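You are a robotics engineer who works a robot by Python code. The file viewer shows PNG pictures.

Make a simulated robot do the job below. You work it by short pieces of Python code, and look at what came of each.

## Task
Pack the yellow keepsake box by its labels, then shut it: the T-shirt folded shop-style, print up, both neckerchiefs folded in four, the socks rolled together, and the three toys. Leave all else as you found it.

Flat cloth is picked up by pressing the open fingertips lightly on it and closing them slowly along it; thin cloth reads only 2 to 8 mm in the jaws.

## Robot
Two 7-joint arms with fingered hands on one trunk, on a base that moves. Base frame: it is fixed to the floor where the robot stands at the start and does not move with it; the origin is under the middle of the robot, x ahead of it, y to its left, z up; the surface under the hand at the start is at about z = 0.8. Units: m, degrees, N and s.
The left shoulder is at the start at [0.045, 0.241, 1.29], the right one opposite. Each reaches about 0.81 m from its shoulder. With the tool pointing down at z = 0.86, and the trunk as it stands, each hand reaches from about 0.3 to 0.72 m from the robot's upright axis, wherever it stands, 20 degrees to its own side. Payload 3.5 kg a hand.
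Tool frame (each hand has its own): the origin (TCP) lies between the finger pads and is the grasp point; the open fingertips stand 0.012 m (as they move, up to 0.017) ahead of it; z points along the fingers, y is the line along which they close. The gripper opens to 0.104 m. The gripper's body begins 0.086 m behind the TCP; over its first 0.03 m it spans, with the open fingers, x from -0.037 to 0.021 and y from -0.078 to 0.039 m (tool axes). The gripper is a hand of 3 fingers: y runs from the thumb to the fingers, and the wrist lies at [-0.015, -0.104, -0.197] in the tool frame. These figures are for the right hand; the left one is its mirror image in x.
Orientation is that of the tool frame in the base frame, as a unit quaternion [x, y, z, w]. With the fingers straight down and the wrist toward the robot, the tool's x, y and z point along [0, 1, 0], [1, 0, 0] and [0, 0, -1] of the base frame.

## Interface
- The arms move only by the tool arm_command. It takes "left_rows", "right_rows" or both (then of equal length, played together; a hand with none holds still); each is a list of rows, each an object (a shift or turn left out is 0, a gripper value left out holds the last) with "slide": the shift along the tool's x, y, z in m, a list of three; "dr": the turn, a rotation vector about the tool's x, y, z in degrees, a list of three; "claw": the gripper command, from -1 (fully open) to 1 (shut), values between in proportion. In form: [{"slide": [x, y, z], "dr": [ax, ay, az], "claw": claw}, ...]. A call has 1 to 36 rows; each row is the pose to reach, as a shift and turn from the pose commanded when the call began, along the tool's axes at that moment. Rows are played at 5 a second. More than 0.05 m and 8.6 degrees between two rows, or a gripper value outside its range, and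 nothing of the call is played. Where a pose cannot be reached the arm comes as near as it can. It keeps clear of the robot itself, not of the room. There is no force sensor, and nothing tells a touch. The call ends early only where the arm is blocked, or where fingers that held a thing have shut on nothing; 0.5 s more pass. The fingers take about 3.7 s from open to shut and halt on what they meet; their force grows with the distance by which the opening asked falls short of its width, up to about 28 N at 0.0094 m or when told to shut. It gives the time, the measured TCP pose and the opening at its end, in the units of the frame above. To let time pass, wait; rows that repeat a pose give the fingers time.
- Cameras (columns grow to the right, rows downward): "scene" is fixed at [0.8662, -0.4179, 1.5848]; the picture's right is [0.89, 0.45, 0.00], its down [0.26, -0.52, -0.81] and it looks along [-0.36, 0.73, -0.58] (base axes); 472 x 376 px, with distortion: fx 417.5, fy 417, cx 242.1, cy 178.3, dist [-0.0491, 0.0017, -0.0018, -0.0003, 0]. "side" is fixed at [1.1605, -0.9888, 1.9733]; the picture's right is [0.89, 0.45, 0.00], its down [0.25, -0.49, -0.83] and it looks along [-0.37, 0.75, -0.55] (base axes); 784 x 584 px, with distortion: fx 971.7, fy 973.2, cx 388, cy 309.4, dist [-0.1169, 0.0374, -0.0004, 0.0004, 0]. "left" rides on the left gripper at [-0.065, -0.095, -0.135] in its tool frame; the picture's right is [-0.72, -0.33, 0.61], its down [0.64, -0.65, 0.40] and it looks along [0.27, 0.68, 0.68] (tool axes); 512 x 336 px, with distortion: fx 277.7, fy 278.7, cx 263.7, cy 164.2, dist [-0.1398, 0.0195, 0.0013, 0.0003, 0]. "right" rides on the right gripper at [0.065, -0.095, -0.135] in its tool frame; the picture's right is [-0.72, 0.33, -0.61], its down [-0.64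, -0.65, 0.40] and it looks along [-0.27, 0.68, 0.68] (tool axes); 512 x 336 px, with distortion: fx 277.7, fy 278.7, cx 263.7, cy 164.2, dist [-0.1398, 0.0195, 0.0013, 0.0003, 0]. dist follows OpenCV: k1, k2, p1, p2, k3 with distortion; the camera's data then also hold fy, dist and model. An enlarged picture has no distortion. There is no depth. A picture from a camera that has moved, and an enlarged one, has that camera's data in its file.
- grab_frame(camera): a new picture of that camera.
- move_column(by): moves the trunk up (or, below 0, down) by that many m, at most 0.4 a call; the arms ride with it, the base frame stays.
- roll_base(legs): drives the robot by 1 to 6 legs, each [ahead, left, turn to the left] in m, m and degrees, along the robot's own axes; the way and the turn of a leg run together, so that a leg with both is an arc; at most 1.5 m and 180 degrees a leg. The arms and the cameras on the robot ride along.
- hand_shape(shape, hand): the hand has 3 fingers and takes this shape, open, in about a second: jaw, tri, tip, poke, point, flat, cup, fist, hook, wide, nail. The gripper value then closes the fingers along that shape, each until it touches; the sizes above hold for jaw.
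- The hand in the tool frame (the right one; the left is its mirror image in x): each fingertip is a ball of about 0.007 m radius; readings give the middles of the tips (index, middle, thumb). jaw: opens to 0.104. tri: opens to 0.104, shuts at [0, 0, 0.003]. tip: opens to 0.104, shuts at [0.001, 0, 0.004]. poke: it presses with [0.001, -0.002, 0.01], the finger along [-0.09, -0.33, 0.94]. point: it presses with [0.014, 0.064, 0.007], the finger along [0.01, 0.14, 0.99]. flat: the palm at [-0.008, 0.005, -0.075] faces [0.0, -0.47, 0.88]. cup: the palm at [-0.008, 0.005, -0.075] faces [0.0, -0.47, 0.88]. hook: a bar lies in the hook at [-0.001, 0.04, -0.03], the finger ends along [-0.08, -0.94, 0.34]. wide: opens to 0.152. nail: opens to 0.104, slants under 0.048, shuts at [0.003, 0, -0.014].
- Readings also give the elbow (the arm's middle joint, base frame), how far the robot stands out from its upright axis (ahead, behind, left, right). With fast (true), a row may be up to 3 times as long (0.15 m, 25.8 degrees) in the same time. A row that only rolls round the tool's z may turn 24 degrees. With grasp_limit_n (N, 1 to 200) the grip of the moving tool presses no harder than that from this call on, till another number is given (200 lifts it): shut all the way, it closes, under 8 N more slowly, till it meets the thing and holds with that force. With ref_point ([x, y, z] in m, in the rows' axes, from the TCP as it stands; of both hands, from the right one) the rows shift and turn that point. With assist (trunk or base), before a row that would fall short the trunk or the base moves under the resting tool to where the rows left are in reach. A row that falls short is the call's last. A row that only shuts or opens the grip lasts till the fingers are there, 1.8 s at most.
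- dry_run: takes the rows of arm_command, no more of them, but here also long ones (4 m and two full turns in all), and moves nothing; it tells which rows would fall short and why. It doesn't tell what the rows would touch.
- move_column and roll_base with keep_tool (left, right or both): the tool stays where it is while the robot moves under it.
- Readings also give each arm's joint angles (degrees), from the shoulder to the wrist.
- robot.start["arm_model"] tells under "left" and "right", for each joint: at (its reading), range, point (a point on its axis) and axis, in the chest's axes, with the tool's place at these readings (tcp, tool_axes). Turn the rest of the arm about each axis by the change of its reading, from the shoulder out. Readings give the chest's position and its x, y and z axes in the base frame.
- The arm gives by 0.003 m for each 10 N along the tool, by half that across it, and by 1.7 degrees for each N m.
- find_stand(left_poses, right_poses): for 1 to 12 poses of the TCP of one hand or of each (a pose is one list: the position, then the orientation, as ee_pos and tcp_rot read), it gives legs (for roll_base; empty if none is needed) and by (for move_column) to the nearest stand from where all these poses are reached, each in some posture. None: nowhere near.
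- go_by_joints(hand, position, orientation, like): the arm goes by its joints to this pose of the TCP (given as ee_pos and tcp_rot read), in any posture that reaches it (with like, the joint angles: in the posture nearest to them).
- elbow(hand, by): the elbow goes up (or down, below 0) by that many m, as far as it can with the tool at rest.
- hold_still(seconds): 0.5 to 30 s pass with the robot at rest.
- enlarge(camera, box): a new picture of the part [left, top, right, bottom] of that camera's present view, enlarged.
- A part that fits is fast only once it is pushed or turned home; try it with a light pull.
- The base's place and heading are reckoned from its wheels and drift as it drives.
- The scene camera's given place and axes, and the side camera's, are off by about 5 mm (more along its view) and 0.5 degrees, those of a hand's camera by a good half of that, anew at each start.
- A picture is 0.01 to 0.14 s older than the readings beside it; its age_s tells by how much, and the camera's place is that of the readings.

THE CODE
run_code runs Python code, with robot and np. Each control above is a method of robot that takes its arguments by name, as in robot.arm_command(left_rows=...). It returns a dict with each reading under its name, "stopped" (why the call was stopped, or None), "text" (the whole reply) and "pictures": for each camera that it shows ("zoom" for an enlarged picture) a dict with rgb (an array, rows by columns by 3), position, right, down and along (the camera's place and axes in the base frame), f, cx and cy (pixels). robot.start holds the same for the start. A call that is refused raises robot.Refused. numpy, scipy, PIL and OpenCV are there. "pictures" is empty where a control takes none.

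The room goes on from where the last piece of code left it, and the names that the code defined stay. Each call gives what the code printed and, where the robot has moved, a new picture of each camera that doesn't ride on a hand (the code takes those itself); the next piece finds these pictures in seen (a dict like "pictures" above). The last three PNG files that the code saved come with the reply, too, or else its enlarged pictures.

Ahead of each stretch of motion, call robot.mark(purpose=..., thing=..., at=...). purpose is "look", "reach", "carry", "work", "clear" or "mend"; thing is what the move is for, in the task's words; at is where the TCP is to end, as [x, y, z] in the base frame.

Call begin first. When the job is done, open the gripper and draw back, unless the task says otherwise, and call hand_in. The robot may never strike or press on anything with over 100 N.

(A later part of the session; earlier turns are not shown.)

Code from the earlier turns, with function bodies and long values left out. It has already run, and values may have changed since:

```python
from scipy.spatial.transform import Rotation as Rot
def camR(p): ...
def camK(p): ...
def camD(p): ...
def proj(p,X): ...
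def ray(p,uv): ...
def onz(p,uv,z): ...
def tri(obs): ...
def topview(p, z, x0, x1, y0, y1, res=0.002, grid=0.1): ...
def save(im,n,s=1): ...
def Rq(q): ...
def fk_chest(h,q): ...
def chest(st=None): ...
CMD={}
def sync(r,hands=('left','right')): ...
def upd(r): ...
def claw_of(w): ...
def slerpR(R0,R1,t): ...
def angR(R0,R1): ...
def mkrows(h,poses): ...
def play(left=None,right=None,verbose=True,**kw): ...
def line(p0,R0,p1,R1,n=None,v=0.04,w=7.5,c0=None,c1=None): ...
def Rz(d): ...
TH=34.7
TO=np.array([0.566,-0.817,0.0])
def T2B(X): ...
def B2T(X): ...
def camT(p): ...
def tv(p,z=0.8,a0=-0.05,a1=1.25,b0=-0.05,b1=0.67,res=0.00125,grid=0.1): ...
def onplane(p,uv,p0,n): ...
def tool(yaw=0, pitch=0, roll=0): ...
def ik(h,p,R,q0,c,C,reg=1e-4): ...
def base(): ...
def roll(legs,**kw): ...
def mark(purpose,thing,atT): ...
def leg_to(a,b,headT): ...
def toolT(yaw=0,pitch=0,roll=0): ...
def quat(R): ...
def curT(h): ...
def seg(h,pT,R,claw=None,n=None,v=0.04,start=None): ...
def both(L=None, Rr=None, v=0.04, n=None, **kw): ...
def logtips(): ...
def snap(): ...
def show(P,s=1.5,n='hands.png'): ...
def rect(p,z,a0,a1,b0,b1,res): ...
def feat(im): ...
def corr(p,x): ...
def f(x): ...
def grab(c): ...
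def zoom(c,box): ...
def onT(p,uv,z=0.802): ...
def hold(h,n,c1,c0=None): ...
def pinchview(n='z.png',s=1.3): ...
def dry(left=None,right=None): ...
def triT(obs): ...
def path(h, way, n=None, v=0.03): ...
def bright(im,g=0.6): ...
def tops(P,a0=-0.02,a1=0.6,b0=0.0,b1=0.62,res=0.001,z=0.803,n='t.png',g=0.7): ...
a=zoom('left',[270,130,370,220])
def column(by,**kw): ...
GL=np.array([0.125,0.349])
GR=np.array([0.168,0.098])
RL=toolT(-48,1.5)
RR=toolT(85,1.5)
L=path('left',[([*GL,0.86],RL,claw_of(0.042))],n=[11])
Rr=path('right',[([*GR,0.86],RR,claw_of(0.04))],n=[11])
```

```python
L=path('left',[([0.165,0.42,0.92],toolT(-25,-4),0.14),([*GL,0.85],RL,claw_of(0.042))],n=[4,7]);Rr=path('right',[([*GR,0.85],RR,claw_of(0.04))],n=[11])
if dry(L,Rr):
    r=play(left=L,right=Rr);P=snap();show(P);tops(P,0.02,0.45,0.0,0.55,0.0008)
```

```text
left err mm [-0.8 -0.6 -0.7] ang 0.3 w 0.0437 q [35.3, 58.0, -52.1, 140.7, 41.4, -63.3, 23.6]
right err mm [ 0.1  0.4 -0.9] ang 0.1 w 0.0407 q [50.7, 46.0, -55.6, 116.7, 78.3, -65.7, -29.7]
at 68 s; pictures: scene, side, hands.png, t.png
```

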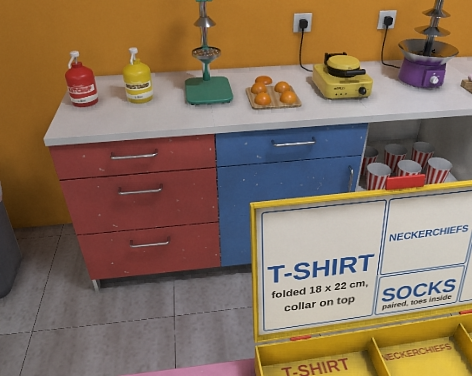

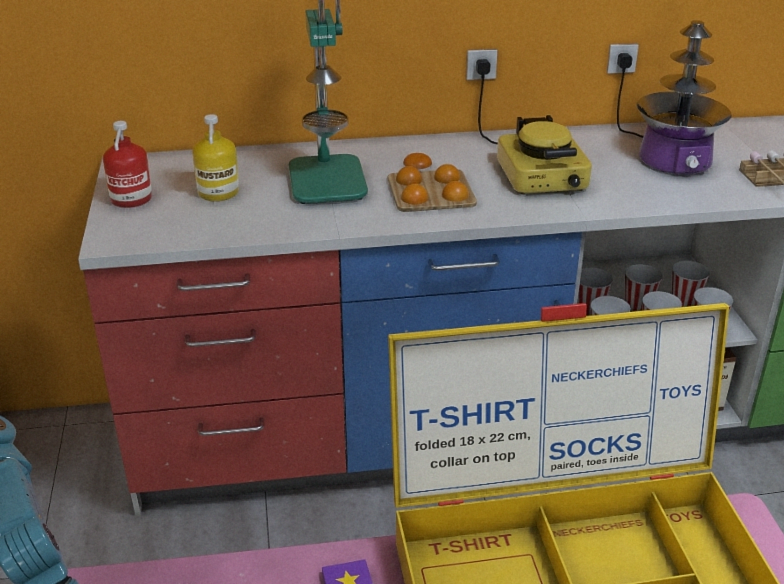

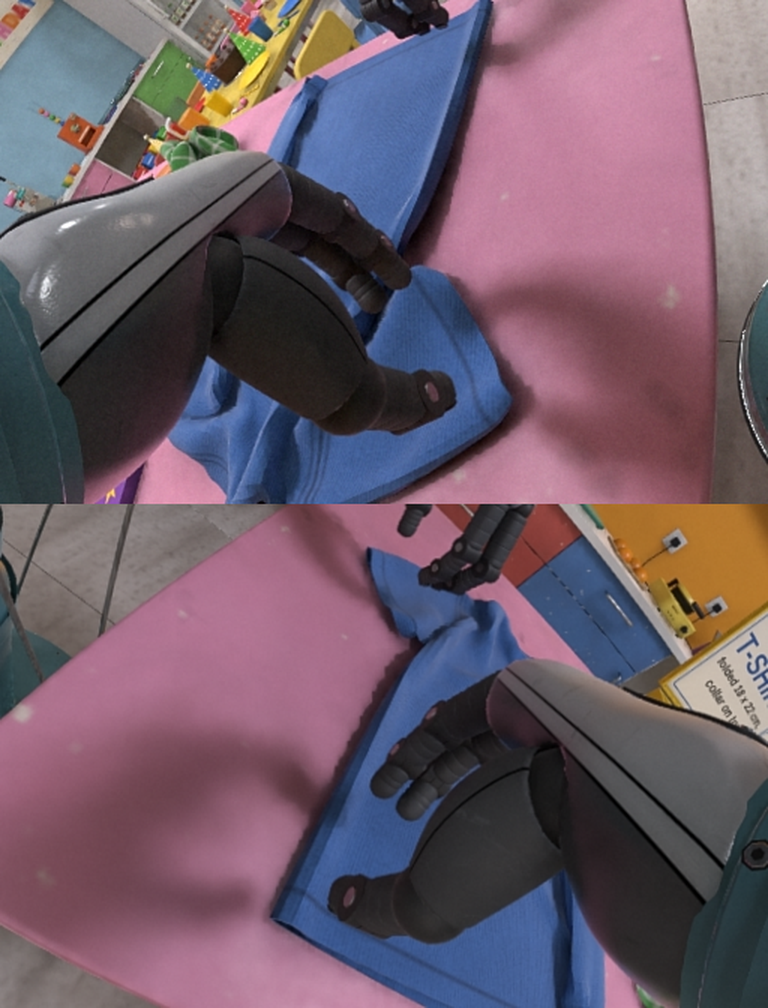

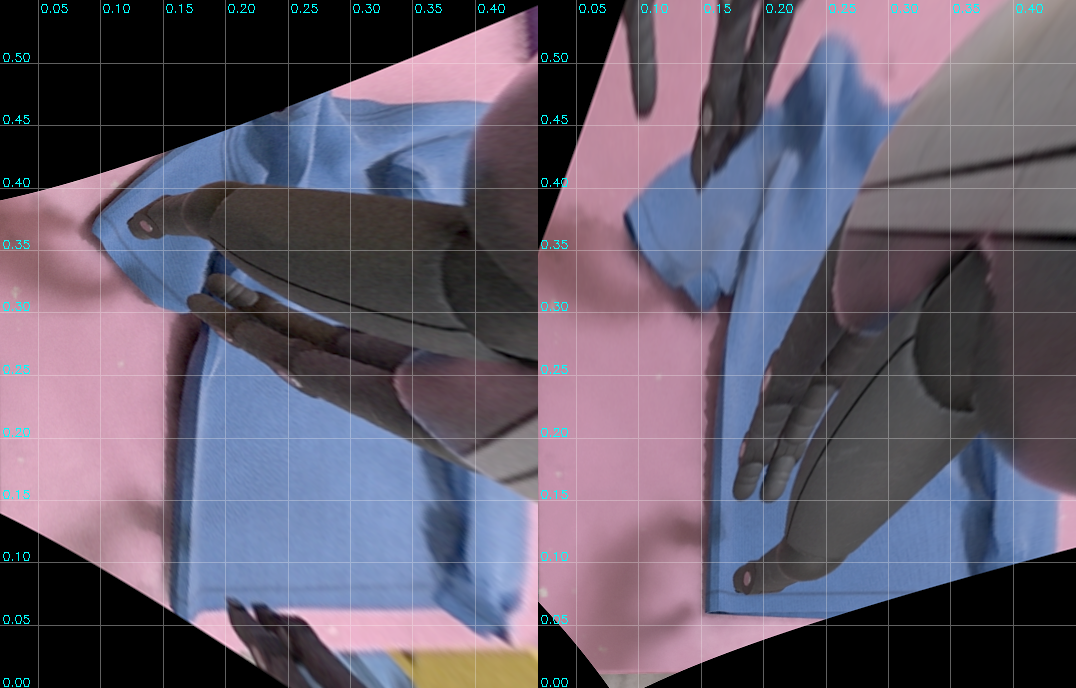

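```python
GR=np.array([0.167,0.097])
L=path('left',[([*GL,0.817],RL),([*GL,0.8118],RL)],n=[3,2]);Rr=path('right',[([*GR,0.817],RR),([*GR,0.8118],RR)],n=[3,2])
r=play(left=L,right=Rr)
mark('work','T-shirt',[*GL,0.812])
L=path('left',[([*GL,0.8115],RL,1.0)],n=[10]);Rr=path('right',[([GR[0]+0.001,GR[1]+0.012,0.8115],RR,1.0)],n=[10])
r=play(left=L,right=Rr,grasp_limit_n=8);logtips();pinchview()
```

```text
left err mm [-0.6 -1.1  1.2] ang 0.3 w 0.0437 q [31.1, 56.7, -54.4, 136.2, 36.2, -58.3, 21.9]
right err mm [0.9 0.4 2. ] ang 0.2 w 0.0411 q [47.3, 45.3, -57.2, 113.4, 75.6, -62.3, -33.1]
left err mm [-0.2 -1.3  0.2] ang 0.3 w 0.0081 q [30.9, 56.7, -54.4, 136.0, 35.9, -57.9, 21.9]
right err mm [ 0.6 -0.1  0.8] ang 0.2 w 0.0115 q [47.6, 43.3, -57.8, 112.9, 74.2, -62.4, -31.9]
left 1.0 0.0081 [[-0.0049, 0.0094, 0.0026], [0.0109, 0.0093, 0.0031], [-0.0019, -0.0073, 0.0018]]
right 1.0 0.0115 [[0.0049, 0.0097, 0.003], [-0.0108, 0.0112, 0.0033], [0.0002, -0.0072, 0.0004]]
at 72 s; pictures: scene, side, z.png
```

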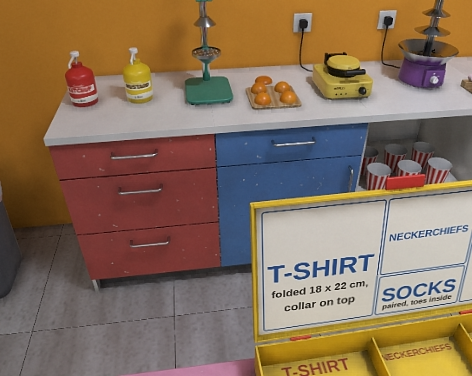

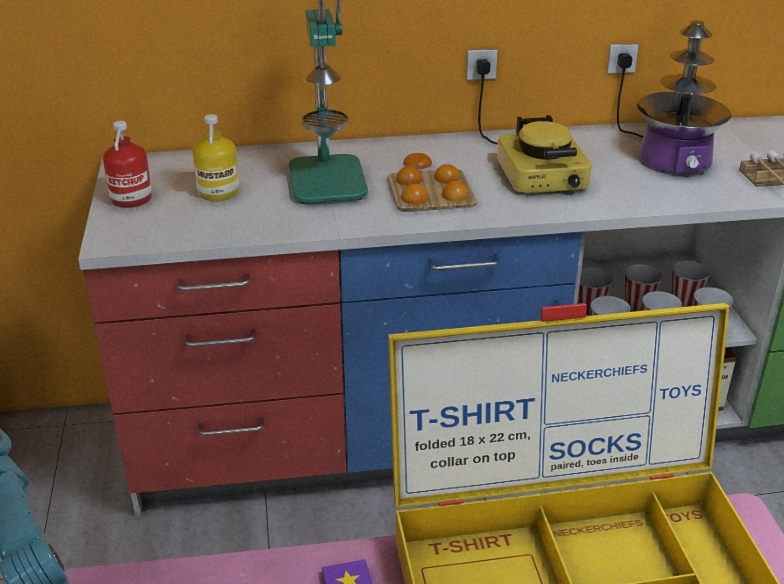

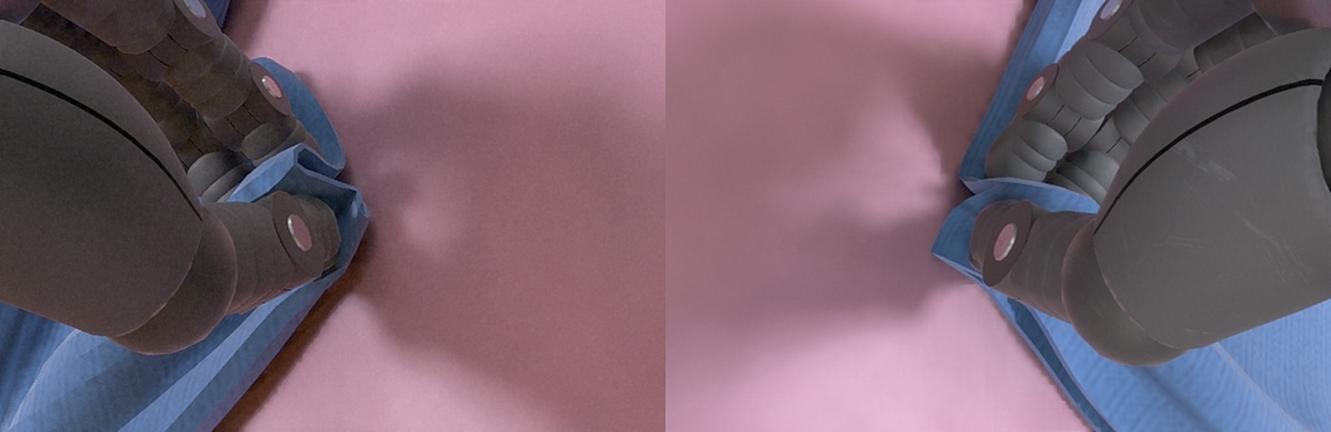

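```python
def Rax(axT,deg): return Rot.from_rotvec(Rz(TH)@np.array(axT,float)*np.radians(deg)).as_matrix()
def arc(p0,p1,H,R0,R1,n,ease=0.0):
    p0=np.array(p0,float);p1=np.array(p1,float);out=[]
    for t in np.arange(1,n+1)/n:
        s=(1-np.cos(np.pi*t))/2;s=(1-ease)*s+ease*t
        p=p0+(p1-p0)*s;p[2]+=H*np.sin(np.pi*t)
        out.append((T2B(p),slerpR(R0,R1,t),None))
    return out
L=path('left',[([0.122,0.352,0.824],RL),([0.103,0.368,0.826],RL)],n=[2,3]);Rr=path('right',[([0.168,0.108,0.819],RR),([0.167,0.106,0.82],RR)],n=[2,3])
RL2=Rax([0,1,0],25)@toolT(-60,0);RR2=Rax([0,1,0],30)@toolT(90,0)
L+=arc([0.103,0.368,0.826],[0.364,0.364,0.838],0.092,RL,RL2,15);Rr+=arc([0.167,0.106,0.82],[0.303,0.106,0.822],0.048,RR,RR2,15)
if dry(L,Rr):
    mark('work','T-shirt',[0.364,0.364,0.838])
    r=play(left=L,right=Rr);logtips();P=snap();show(P);tops(P,0.1,0.5,0.0,0.55,0.0008)
```

```text
right hand would fall short: row 19, 20 (row 19: the arm is stretched; short by 0.005 m and 1.0 degrees; the last pose is in reach with the trunk moved by -0.15 m; with assist the robot looks for a place from which the rows are in reach)
at 72 s; pictures: scene, side
```

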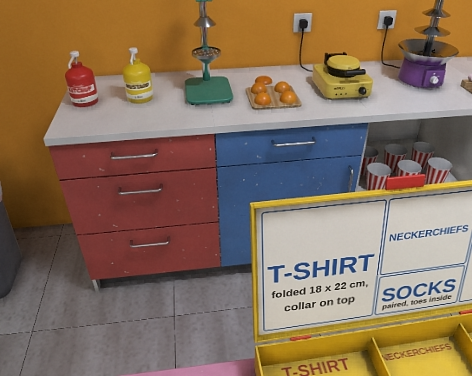

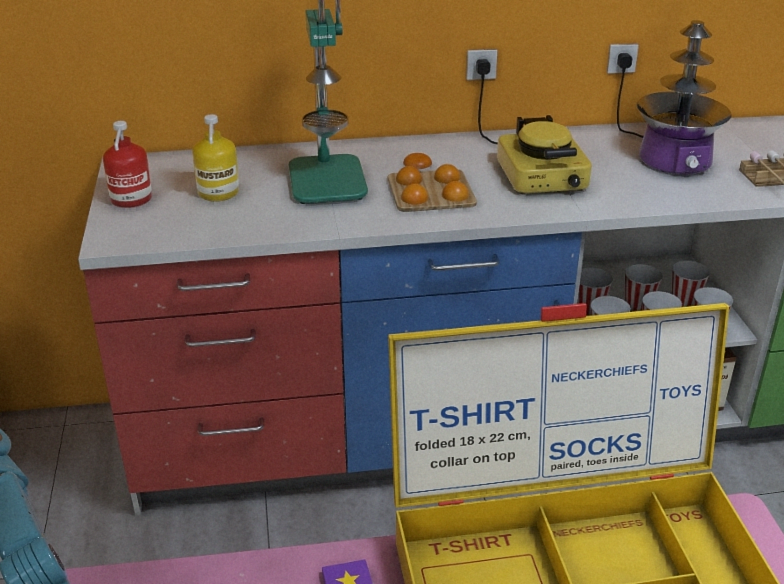

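```python
L=L[:5];Rr=Rr[:5]
RL2=Rax([0,1,0],18)@toolT(-55,0);RR2=Rax([0,1,0],21)@toolT(88,0)
L+=arc([0.103,0.368,0.826],[0.364,0.364,0.838],0.092,RL,RL2,15);Rr+=arc([0.167,0.106,0.82],[0.303,0.106,0.822],0.048,RR,RR2,15)
if dry(L,Rr):
    mark('work','T-shirt',[0.364,0.364,0.838])
    r=play(left=L,right=Rr);logtips();P=snap();show(P);tops(P,0.1,0.5,0.0,0.55,0.0008,z=0.808)
```

```text
left err mm [-0.3 -0.5 -2.1] ang 0.3 w 0.007 q [70.9, 20.4, -51.8, 49.6, 79.5, -77.7, -32.9]
right err mm [ 0.4  0.3 -0.6] ang 0.5 w 0.0063 q [72.0, 11.8, -56.6, 38.3, 93.8, -88.3, -63.7]
left 1.0 0.007 [[-0.0058, 0.0092, 0.0025], [0.0109, 0.0093, 0.0031], [-0.0019, -0.0073, 0.0018]]
right 1.0 0.0063 [[0.006, 0.0095, 0.0045], [-0.0102, 0.0096, 0.0034], [0.0011, -0.0071, 0.0018]]
at 78 s; pictures: scene, side, hands.png, t.png
```

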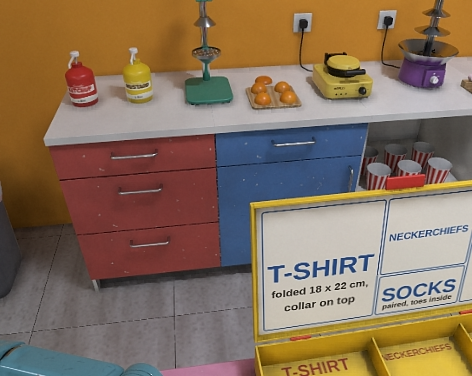

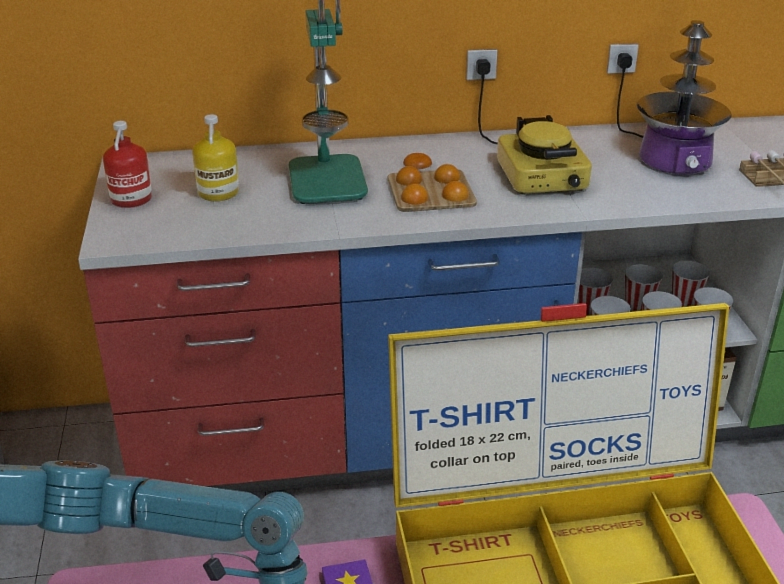

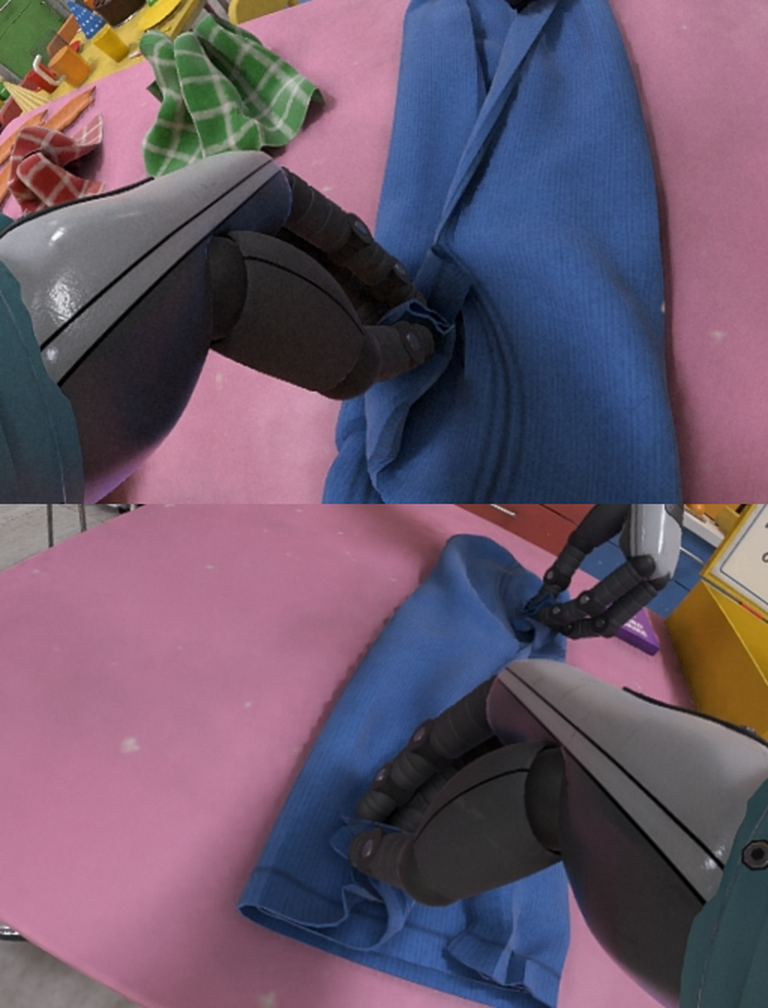

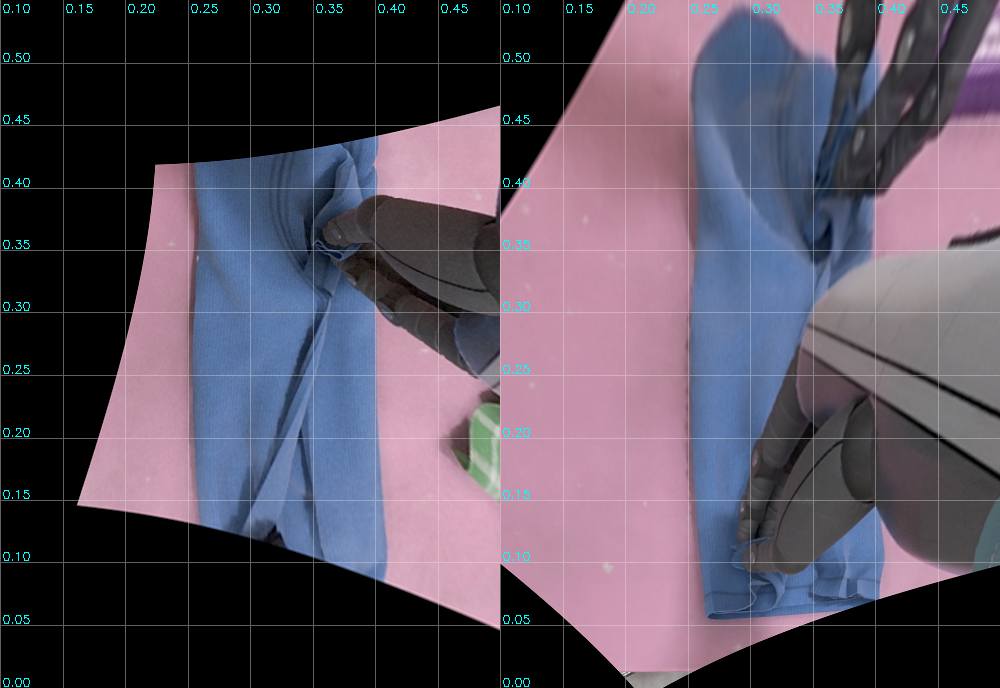

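```python
mark('mend','T-shirt side fold',[0.305,0.364,0.835])
L=path('left',[([0.33,0.365,0.875],slerpR(RL,RL2,0.8)),([0.25,0.366,0.90],slerpR(RL,RL2,0.5)),([0.17,0.368,0.872],RL)],n=[3,4,4])
Rr=path('right',[([0.285,0.105,0.852],slerpR(RR,RR2,0.8)),([0.24,0.104,0.868],slerpR(RR,RR2,0.5)),([0.188,0.103,0.85],RR)],n=[3,4,4])
r=play(left=L,right=Rr);P=snap();tops(P,0.05,0.45,0.0,0.55,0.0008,z=0.806);show(P,1.2)
```

```text
left err mm [ 0.1 -0.5 -1.1] ang 0.5 w 0.007 q [41.8, 58.1, -48.5, 133.4, 53.7, -62.9, 16.0]
right err mm [ 0.9 -0.2 -1.5] ang 0.2 w 0.0063 q [53.4, 43.4, -56.7, 111.9, 79.3, -66.3, -31.6]
at 81 s; pictures: scene, side, t.png, hands.png
```

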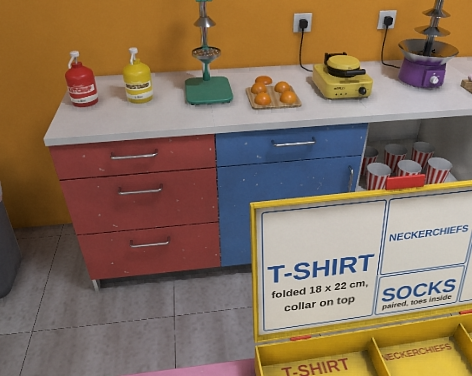

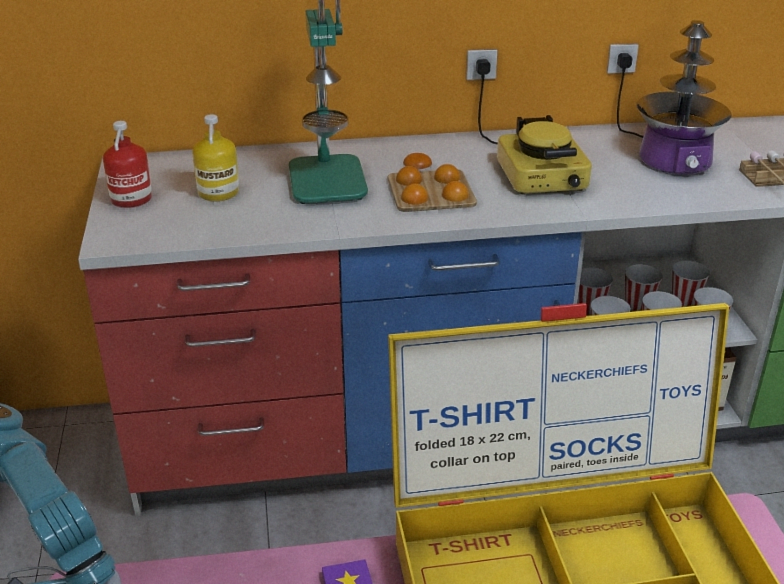

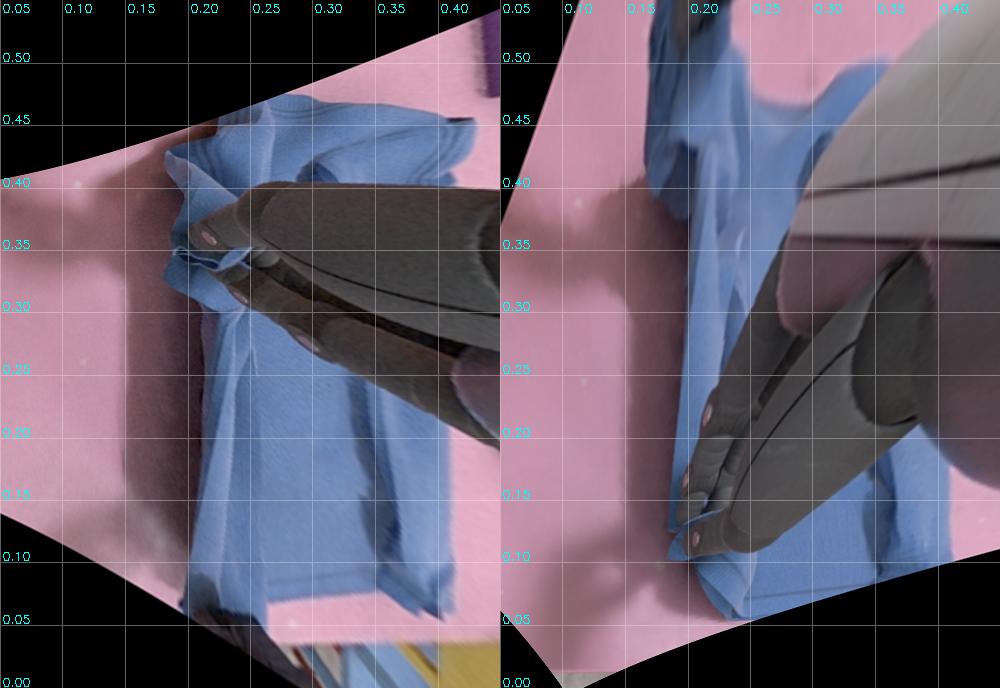

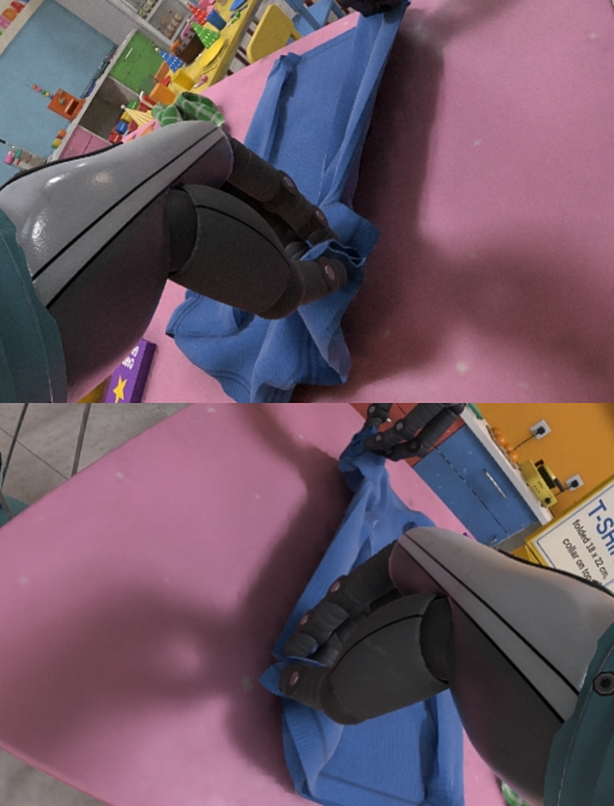

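```python
L=path('left',[([0.143,0.368,0.845],RL)],n=[3]);Rr=path('right',[([0.168,0.103,0.83],RR)],n=[3])
L+=arc([0.143,0.368,0.845],[0.283,0.366,0.84],0.036,RL,RL2,12);Rr+=arc([0.168,0.103,0.83],[0.262,0.103,0.83],0.02,RR,RR2,12)
r=play(left=L,right=Rr);P=snap();tops(P,0.1,0.5,0.0,0.55,0.0008,z=0.81);show(P,1.2)
```

```text
left err mm [-0.6 -1.2 -1.7] ang 0.2 w 0.007 q [60.9, 35.7, -53.5, 83.7, 79.8, -75.6, -15.3]
right err mm [ 0.2 -0.5 -0.9] ang 0.3 w 0.0063 q [66.0, 22.3, -57.8, 62.6, 95.8, -85.8, -51.4]
at 85 s; pictures: scene, side, t.png, hands.png
```

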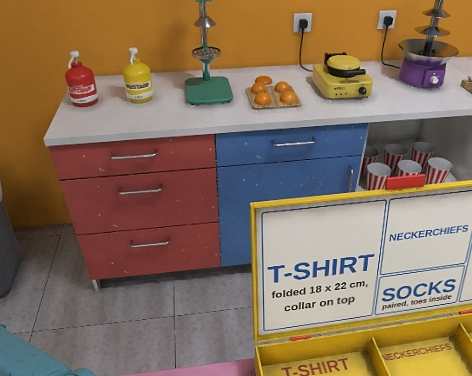

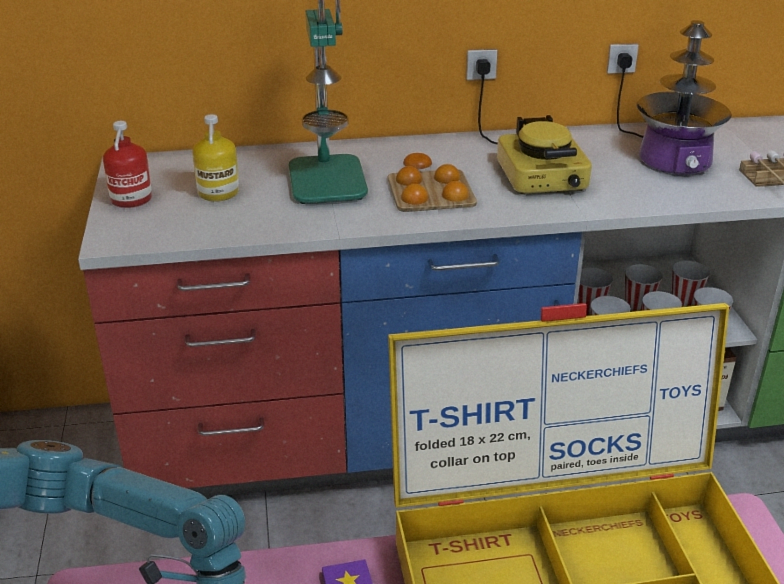

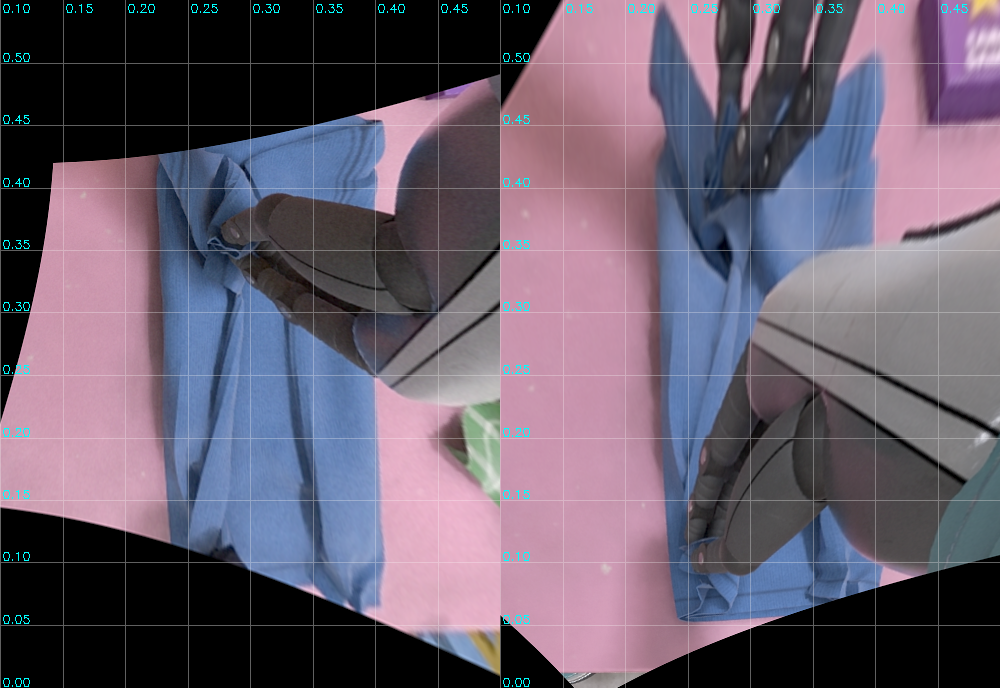

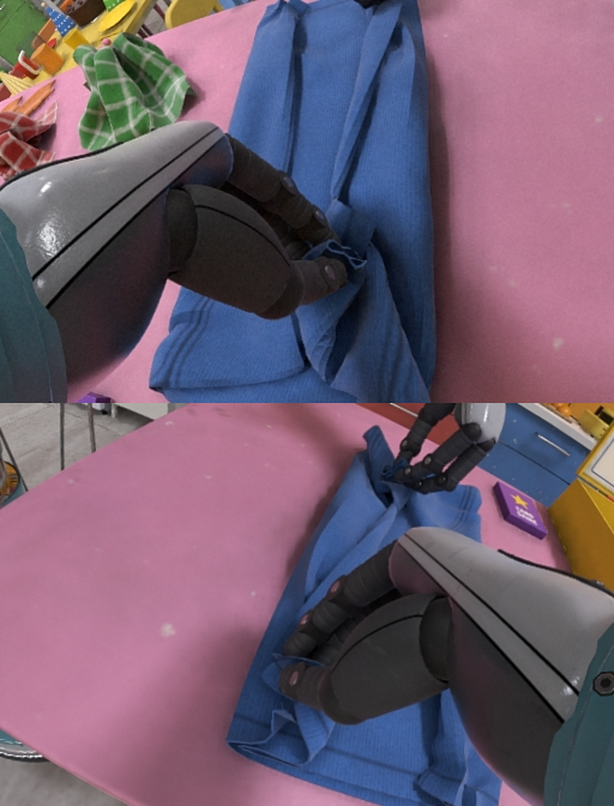

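```python
RL3=Rax([0,1,0],14)@toolT(-92,0)
L=path('left',[([0.293,0.368,0.828],RL3)],n=[5]);Rr=path('right',[([0.276,0.103,0.821],RR2)],n=[5])
L+=line(L[-1][0],RL3,T2B([0.295,0.382,0.827]),RL3,n=8,c0=1,c1=claw_of(0.04));Rr+=line(Rr[-1][0],RR2,T2B([0.277,0.09,0.82]),RR2,n=8,c0=1,c1=claw_of(0.04))
mark('clear','T-shirt',[0.295,0.382,0.827])
if dry(L,Rr):
    r=play(left=L,right=Rr)
    L=path('left',[([0.30,0.385,0.87],RL3),([0.33,0.50,1.0],toolT(-75,-5))],n=[2,6]);Rr=path('right',[([0.282,0.09,0.865],RR2),([0.25,0.16,1.0],toolT(45,-5))],n=[2,6])
    if dry(L,Rr):
        mark('reach','T-shirt collar end',[0.33,0.5,1.0])
        r=play(left=L,right=Rr);P=snap();tops(P,0.1,0.5,0.0,0.55,0.0008,z=0.81);show(P,1.5)
```

```text
left err mm [ 0.2 -1.  -1.1] ang 0.5 w 0.0377 q [66.2, 25.6, -51.7, 55.0, 93.7, -90.0, -67.9]
right err mm [ 0.7 -0.5 -0.5] ang 0.3 w 0.0422 q [67.3, 20.3, -57.4, 54.4, 95.6, -87.0, -57.2]
left err mm [ 0.2  0.6 -1.9] ang 0.6 w 0.0381 q [78.2, 44.4, -44.9, 73.0, 92.2, -94.2, -50.6]
right err mm [ 0.4  0.  -1.1] ang 0.4 w 0.0374 q [80.8, 28.3, -60.9, 111.0, 64.8, -86.1, 28.6]
at 91 s; pictures: scene, side, t.png, hands.png
```

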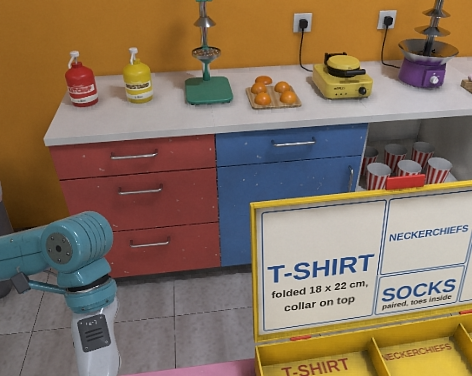

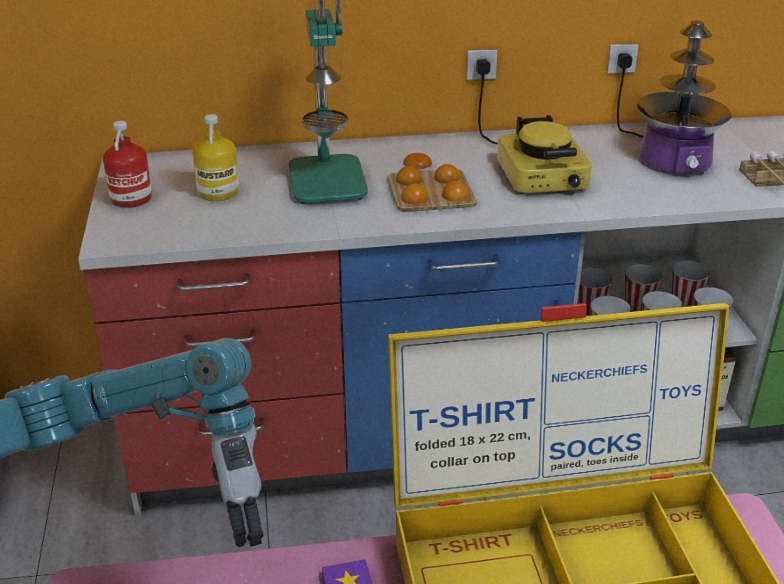

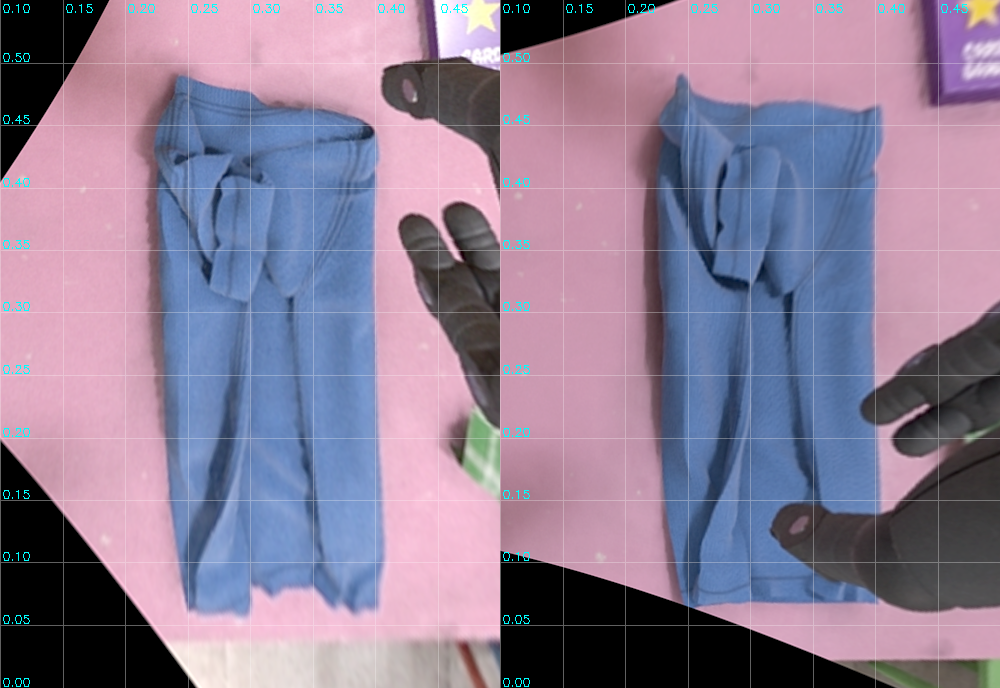

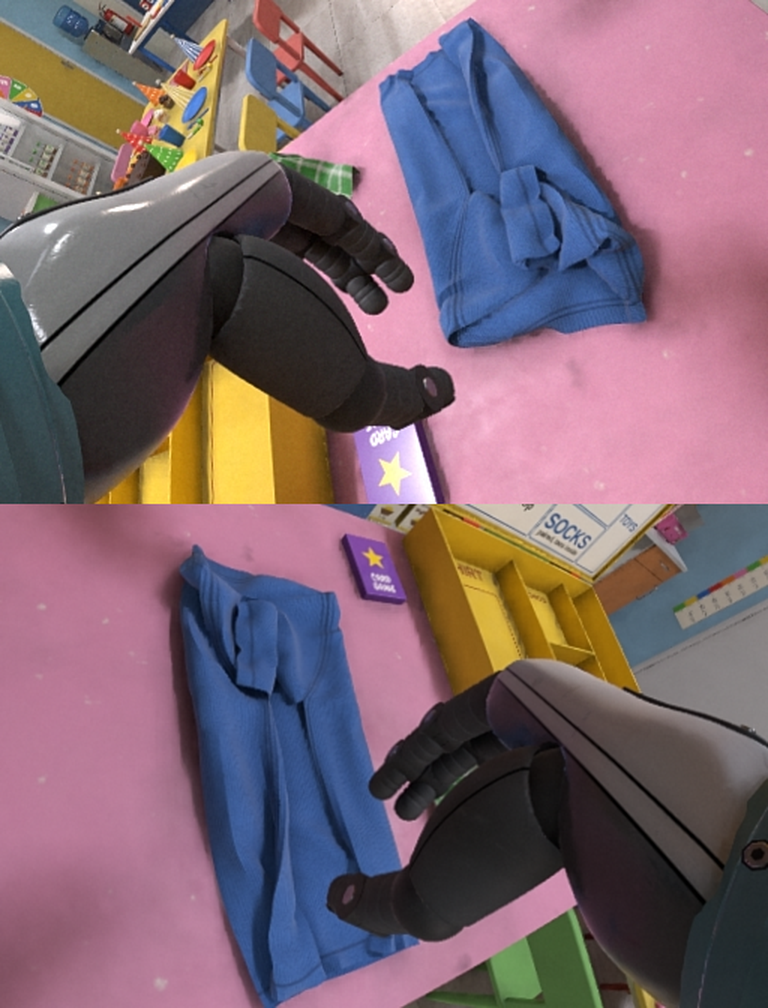

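```python
a=zoom('left',[280,100,450,245]);b=zoom('right',[105,15,245,145])
save(bright(np.vstack([a['rgb'],b['rgb']])),'z.png',1.8)
Za,Zb=a,b
```

```text
at 91 s; pictures: z.png
```

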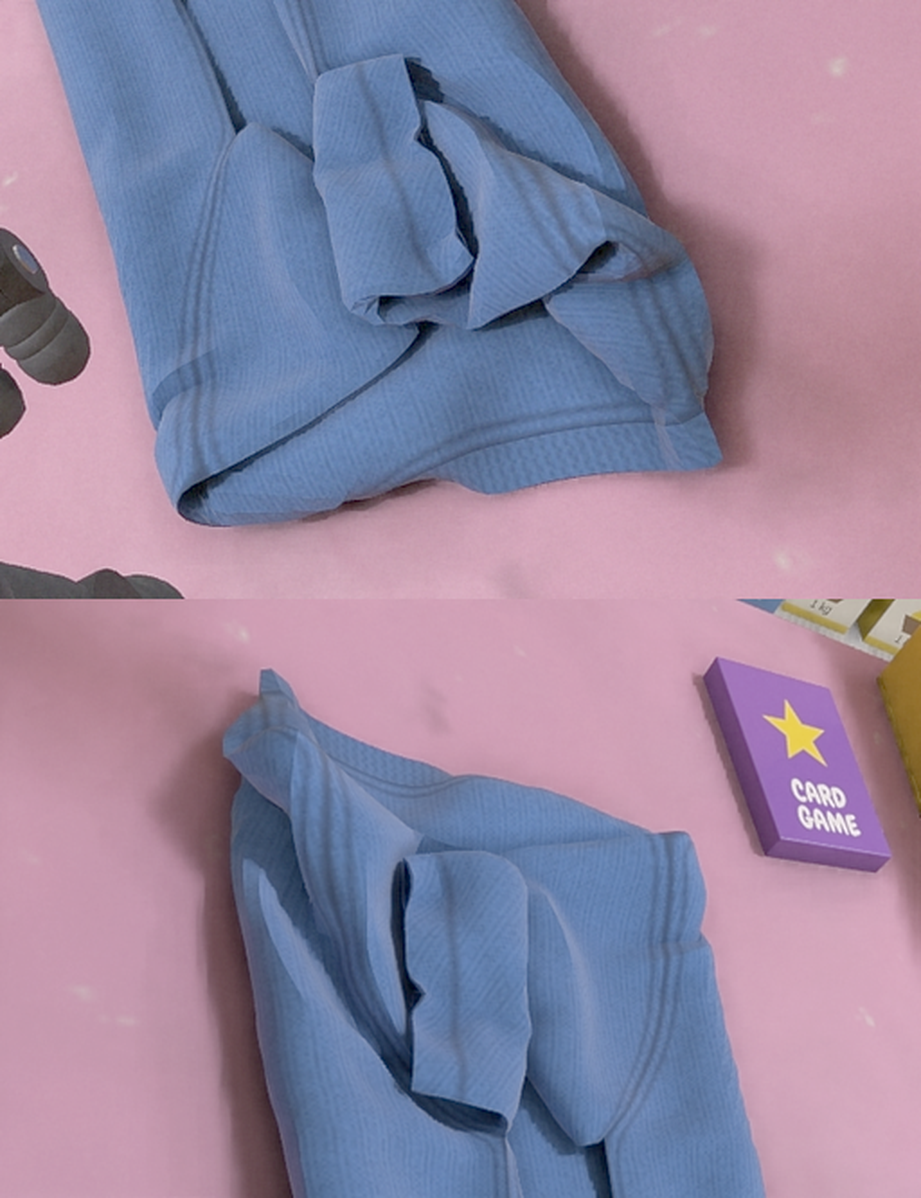

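```python
for n_,u,v in[('cuff low corner',(408,55),(413,491)),('fold corner',(320,75),(507,529)),('notch',(420,140),(422,391)),('tip',(470,262),(408,261)),('collar tip',(720,462),(263,71)),('far armpit',(240,125),(603,543)),('far shoulder',(180,490),(690,238)),('near fold top',(712,300),(224,140))]:
    print(n_,triT([(Za,np.array(u)/1.8),(Zb,np.array(v)/1.8)]))
```

```text
cuff low corner (array([0.2663, 0.3275, 0.8175]), array([0.0014, 0.0014]))
fold corner (array([0.2957, 0.3159, 0.8173]), array([0.0007, 0.0007]))
notch (array([0.2742, 0.3629, 0.8201]), array([0.0008, 0.0008]))
tip (array([0.2763, 0.4121, 0.8219]), array([0.0006, 0.0006]))
collar tip (array([0.2426, 0.4897, 0.8099]), array([0.0005, 0.0005]))
far armpit (array([0.3314, 0.3145, 0.8133]), array([0.001, 0.001]))
far shoulder (array([0.3895, 0.4458, 0.828 ]), array([0.0015, 0.0015]))
near fold top (array([0.2253, 0.4501, 0.8163]), array([0.0012, 0.0012]))
at 91 s; pictures: none, as the robot has not moved
```

```python
mark('reach','T-shirt collar end',[0.36,0.25,1.0])
r=roll([[-0.05,-0.188,0],[0,-0.479,90],[0.04,-0.293,0]])
print(curT('left'),curT('right'))
P=snap();show(P);tops(P,-0.05,0.8,-0.05,0.65,0.0014,z=0.805)
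```

```text
stopped None base T [ 0.309  -0.2475] head T 89.9
[0.0185 0.3145 0.9977] [0.3589 0.2343 0.9985]
at 98 s; pictures: scene, side, hands.png, t.png
```

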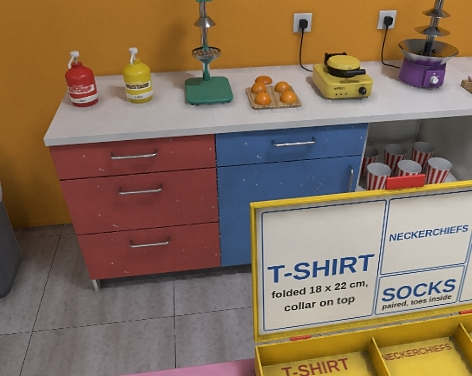

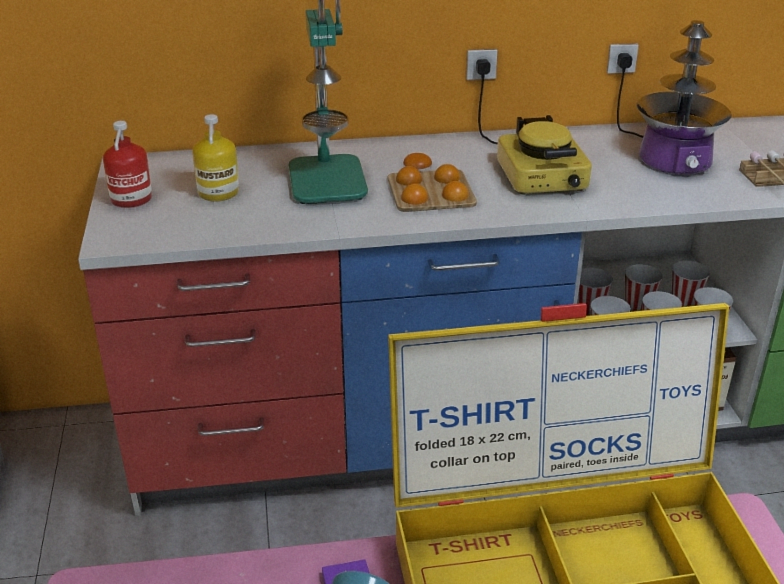

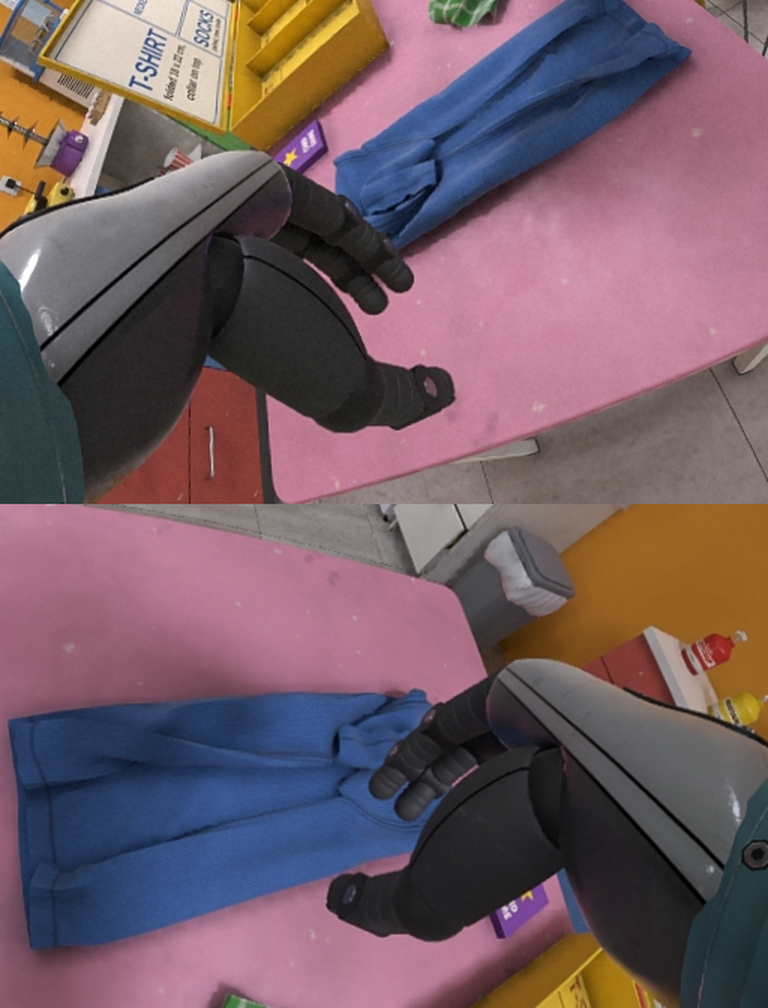

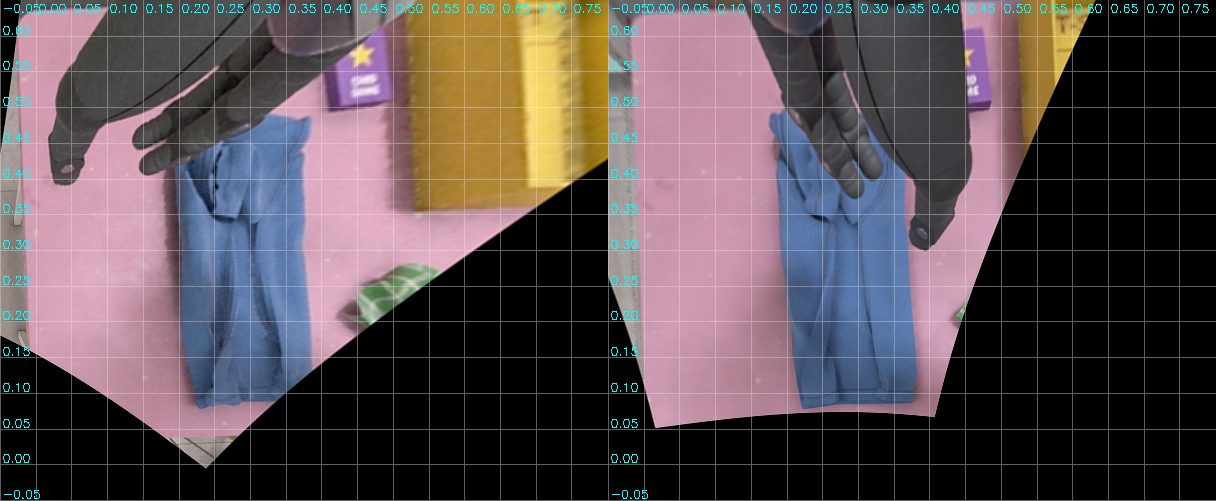

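```python
def reframe(delta,t):
    # things at canonical X now appear at Rz(delta)X+t in the present frame
    global TH,TO
    TO=T2B([t[0],t[1],0]);TH=TH+delta
    b,h=base();print('base T',B2T(b)[:2],'head',round(h-TH,1))
reframe(1.6,(-0.022,0.005))
RL=Rax([1,0,0],25)@toolT(0,1.5);RR=Rax([1,0,0],25)@toolT(180,1.5)
L=path('left',[([0.17,0.40,0.93],slerpR(CMD['left'][1],RL,0.7)),([0.228,0.445,0.865],RL,claw_of(0.032))],n=[6,4]);Rr=path('right',[([0.385,0.37,0.94],slerpR(CMD['right'][1],RR,0.65)),([0.395,0.43,0.865],RR,claw_of(0.032))],n=[6,4])
RLe=Rax([1,0,0],45)@toolT(0,0);RRe=Rax([1,0,0],45)@toolT(180,0)
L2=L+line(T2B([0.228,0.445,0.865]),RL,T2B([0.235,0.452,0.812]),RL,n=2)+arc([0.235,0.452,0.812],[0.245,0.09,0.835],0.08,RL,RLe,12)
R2=Rr+line(T2B([0.395,0.43,0.865]),RR,T2B([0.392,0.435,0.812]),RR,n=2)+arc([0.392,0.435,0.812],[0.39,0.09,0.835],0.08,RR,RRe,12)
if dry(L2,R2):
    mark('reach','T-shirt collar end',[0.395,0.43,0.865])
    r=play(left=L,right=Rr);P=snap();show(P);tops(P,0.15,0.5,0.0,0.55,0.0008,z=0.812)
```

```text
base T [ 0.3238 -0.2616] head 88.3
left hand would fall short: row 12, 22, 23 (row 12: the arm is stretched; short by 0.014 m and 0.0 degrees; another posture of the arm reaches the last pose; with assist the robot looks for a place from which the rows are in reach)
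right hand would fall short: row 12 (row 12: the arm is stretched; short by 0.018 m and 0.0 degrees; another posture of the arm reaches the last pose; with assist the robot looks for a place from which the rows are in reach)
at 98 s; pictures: scene, side
```

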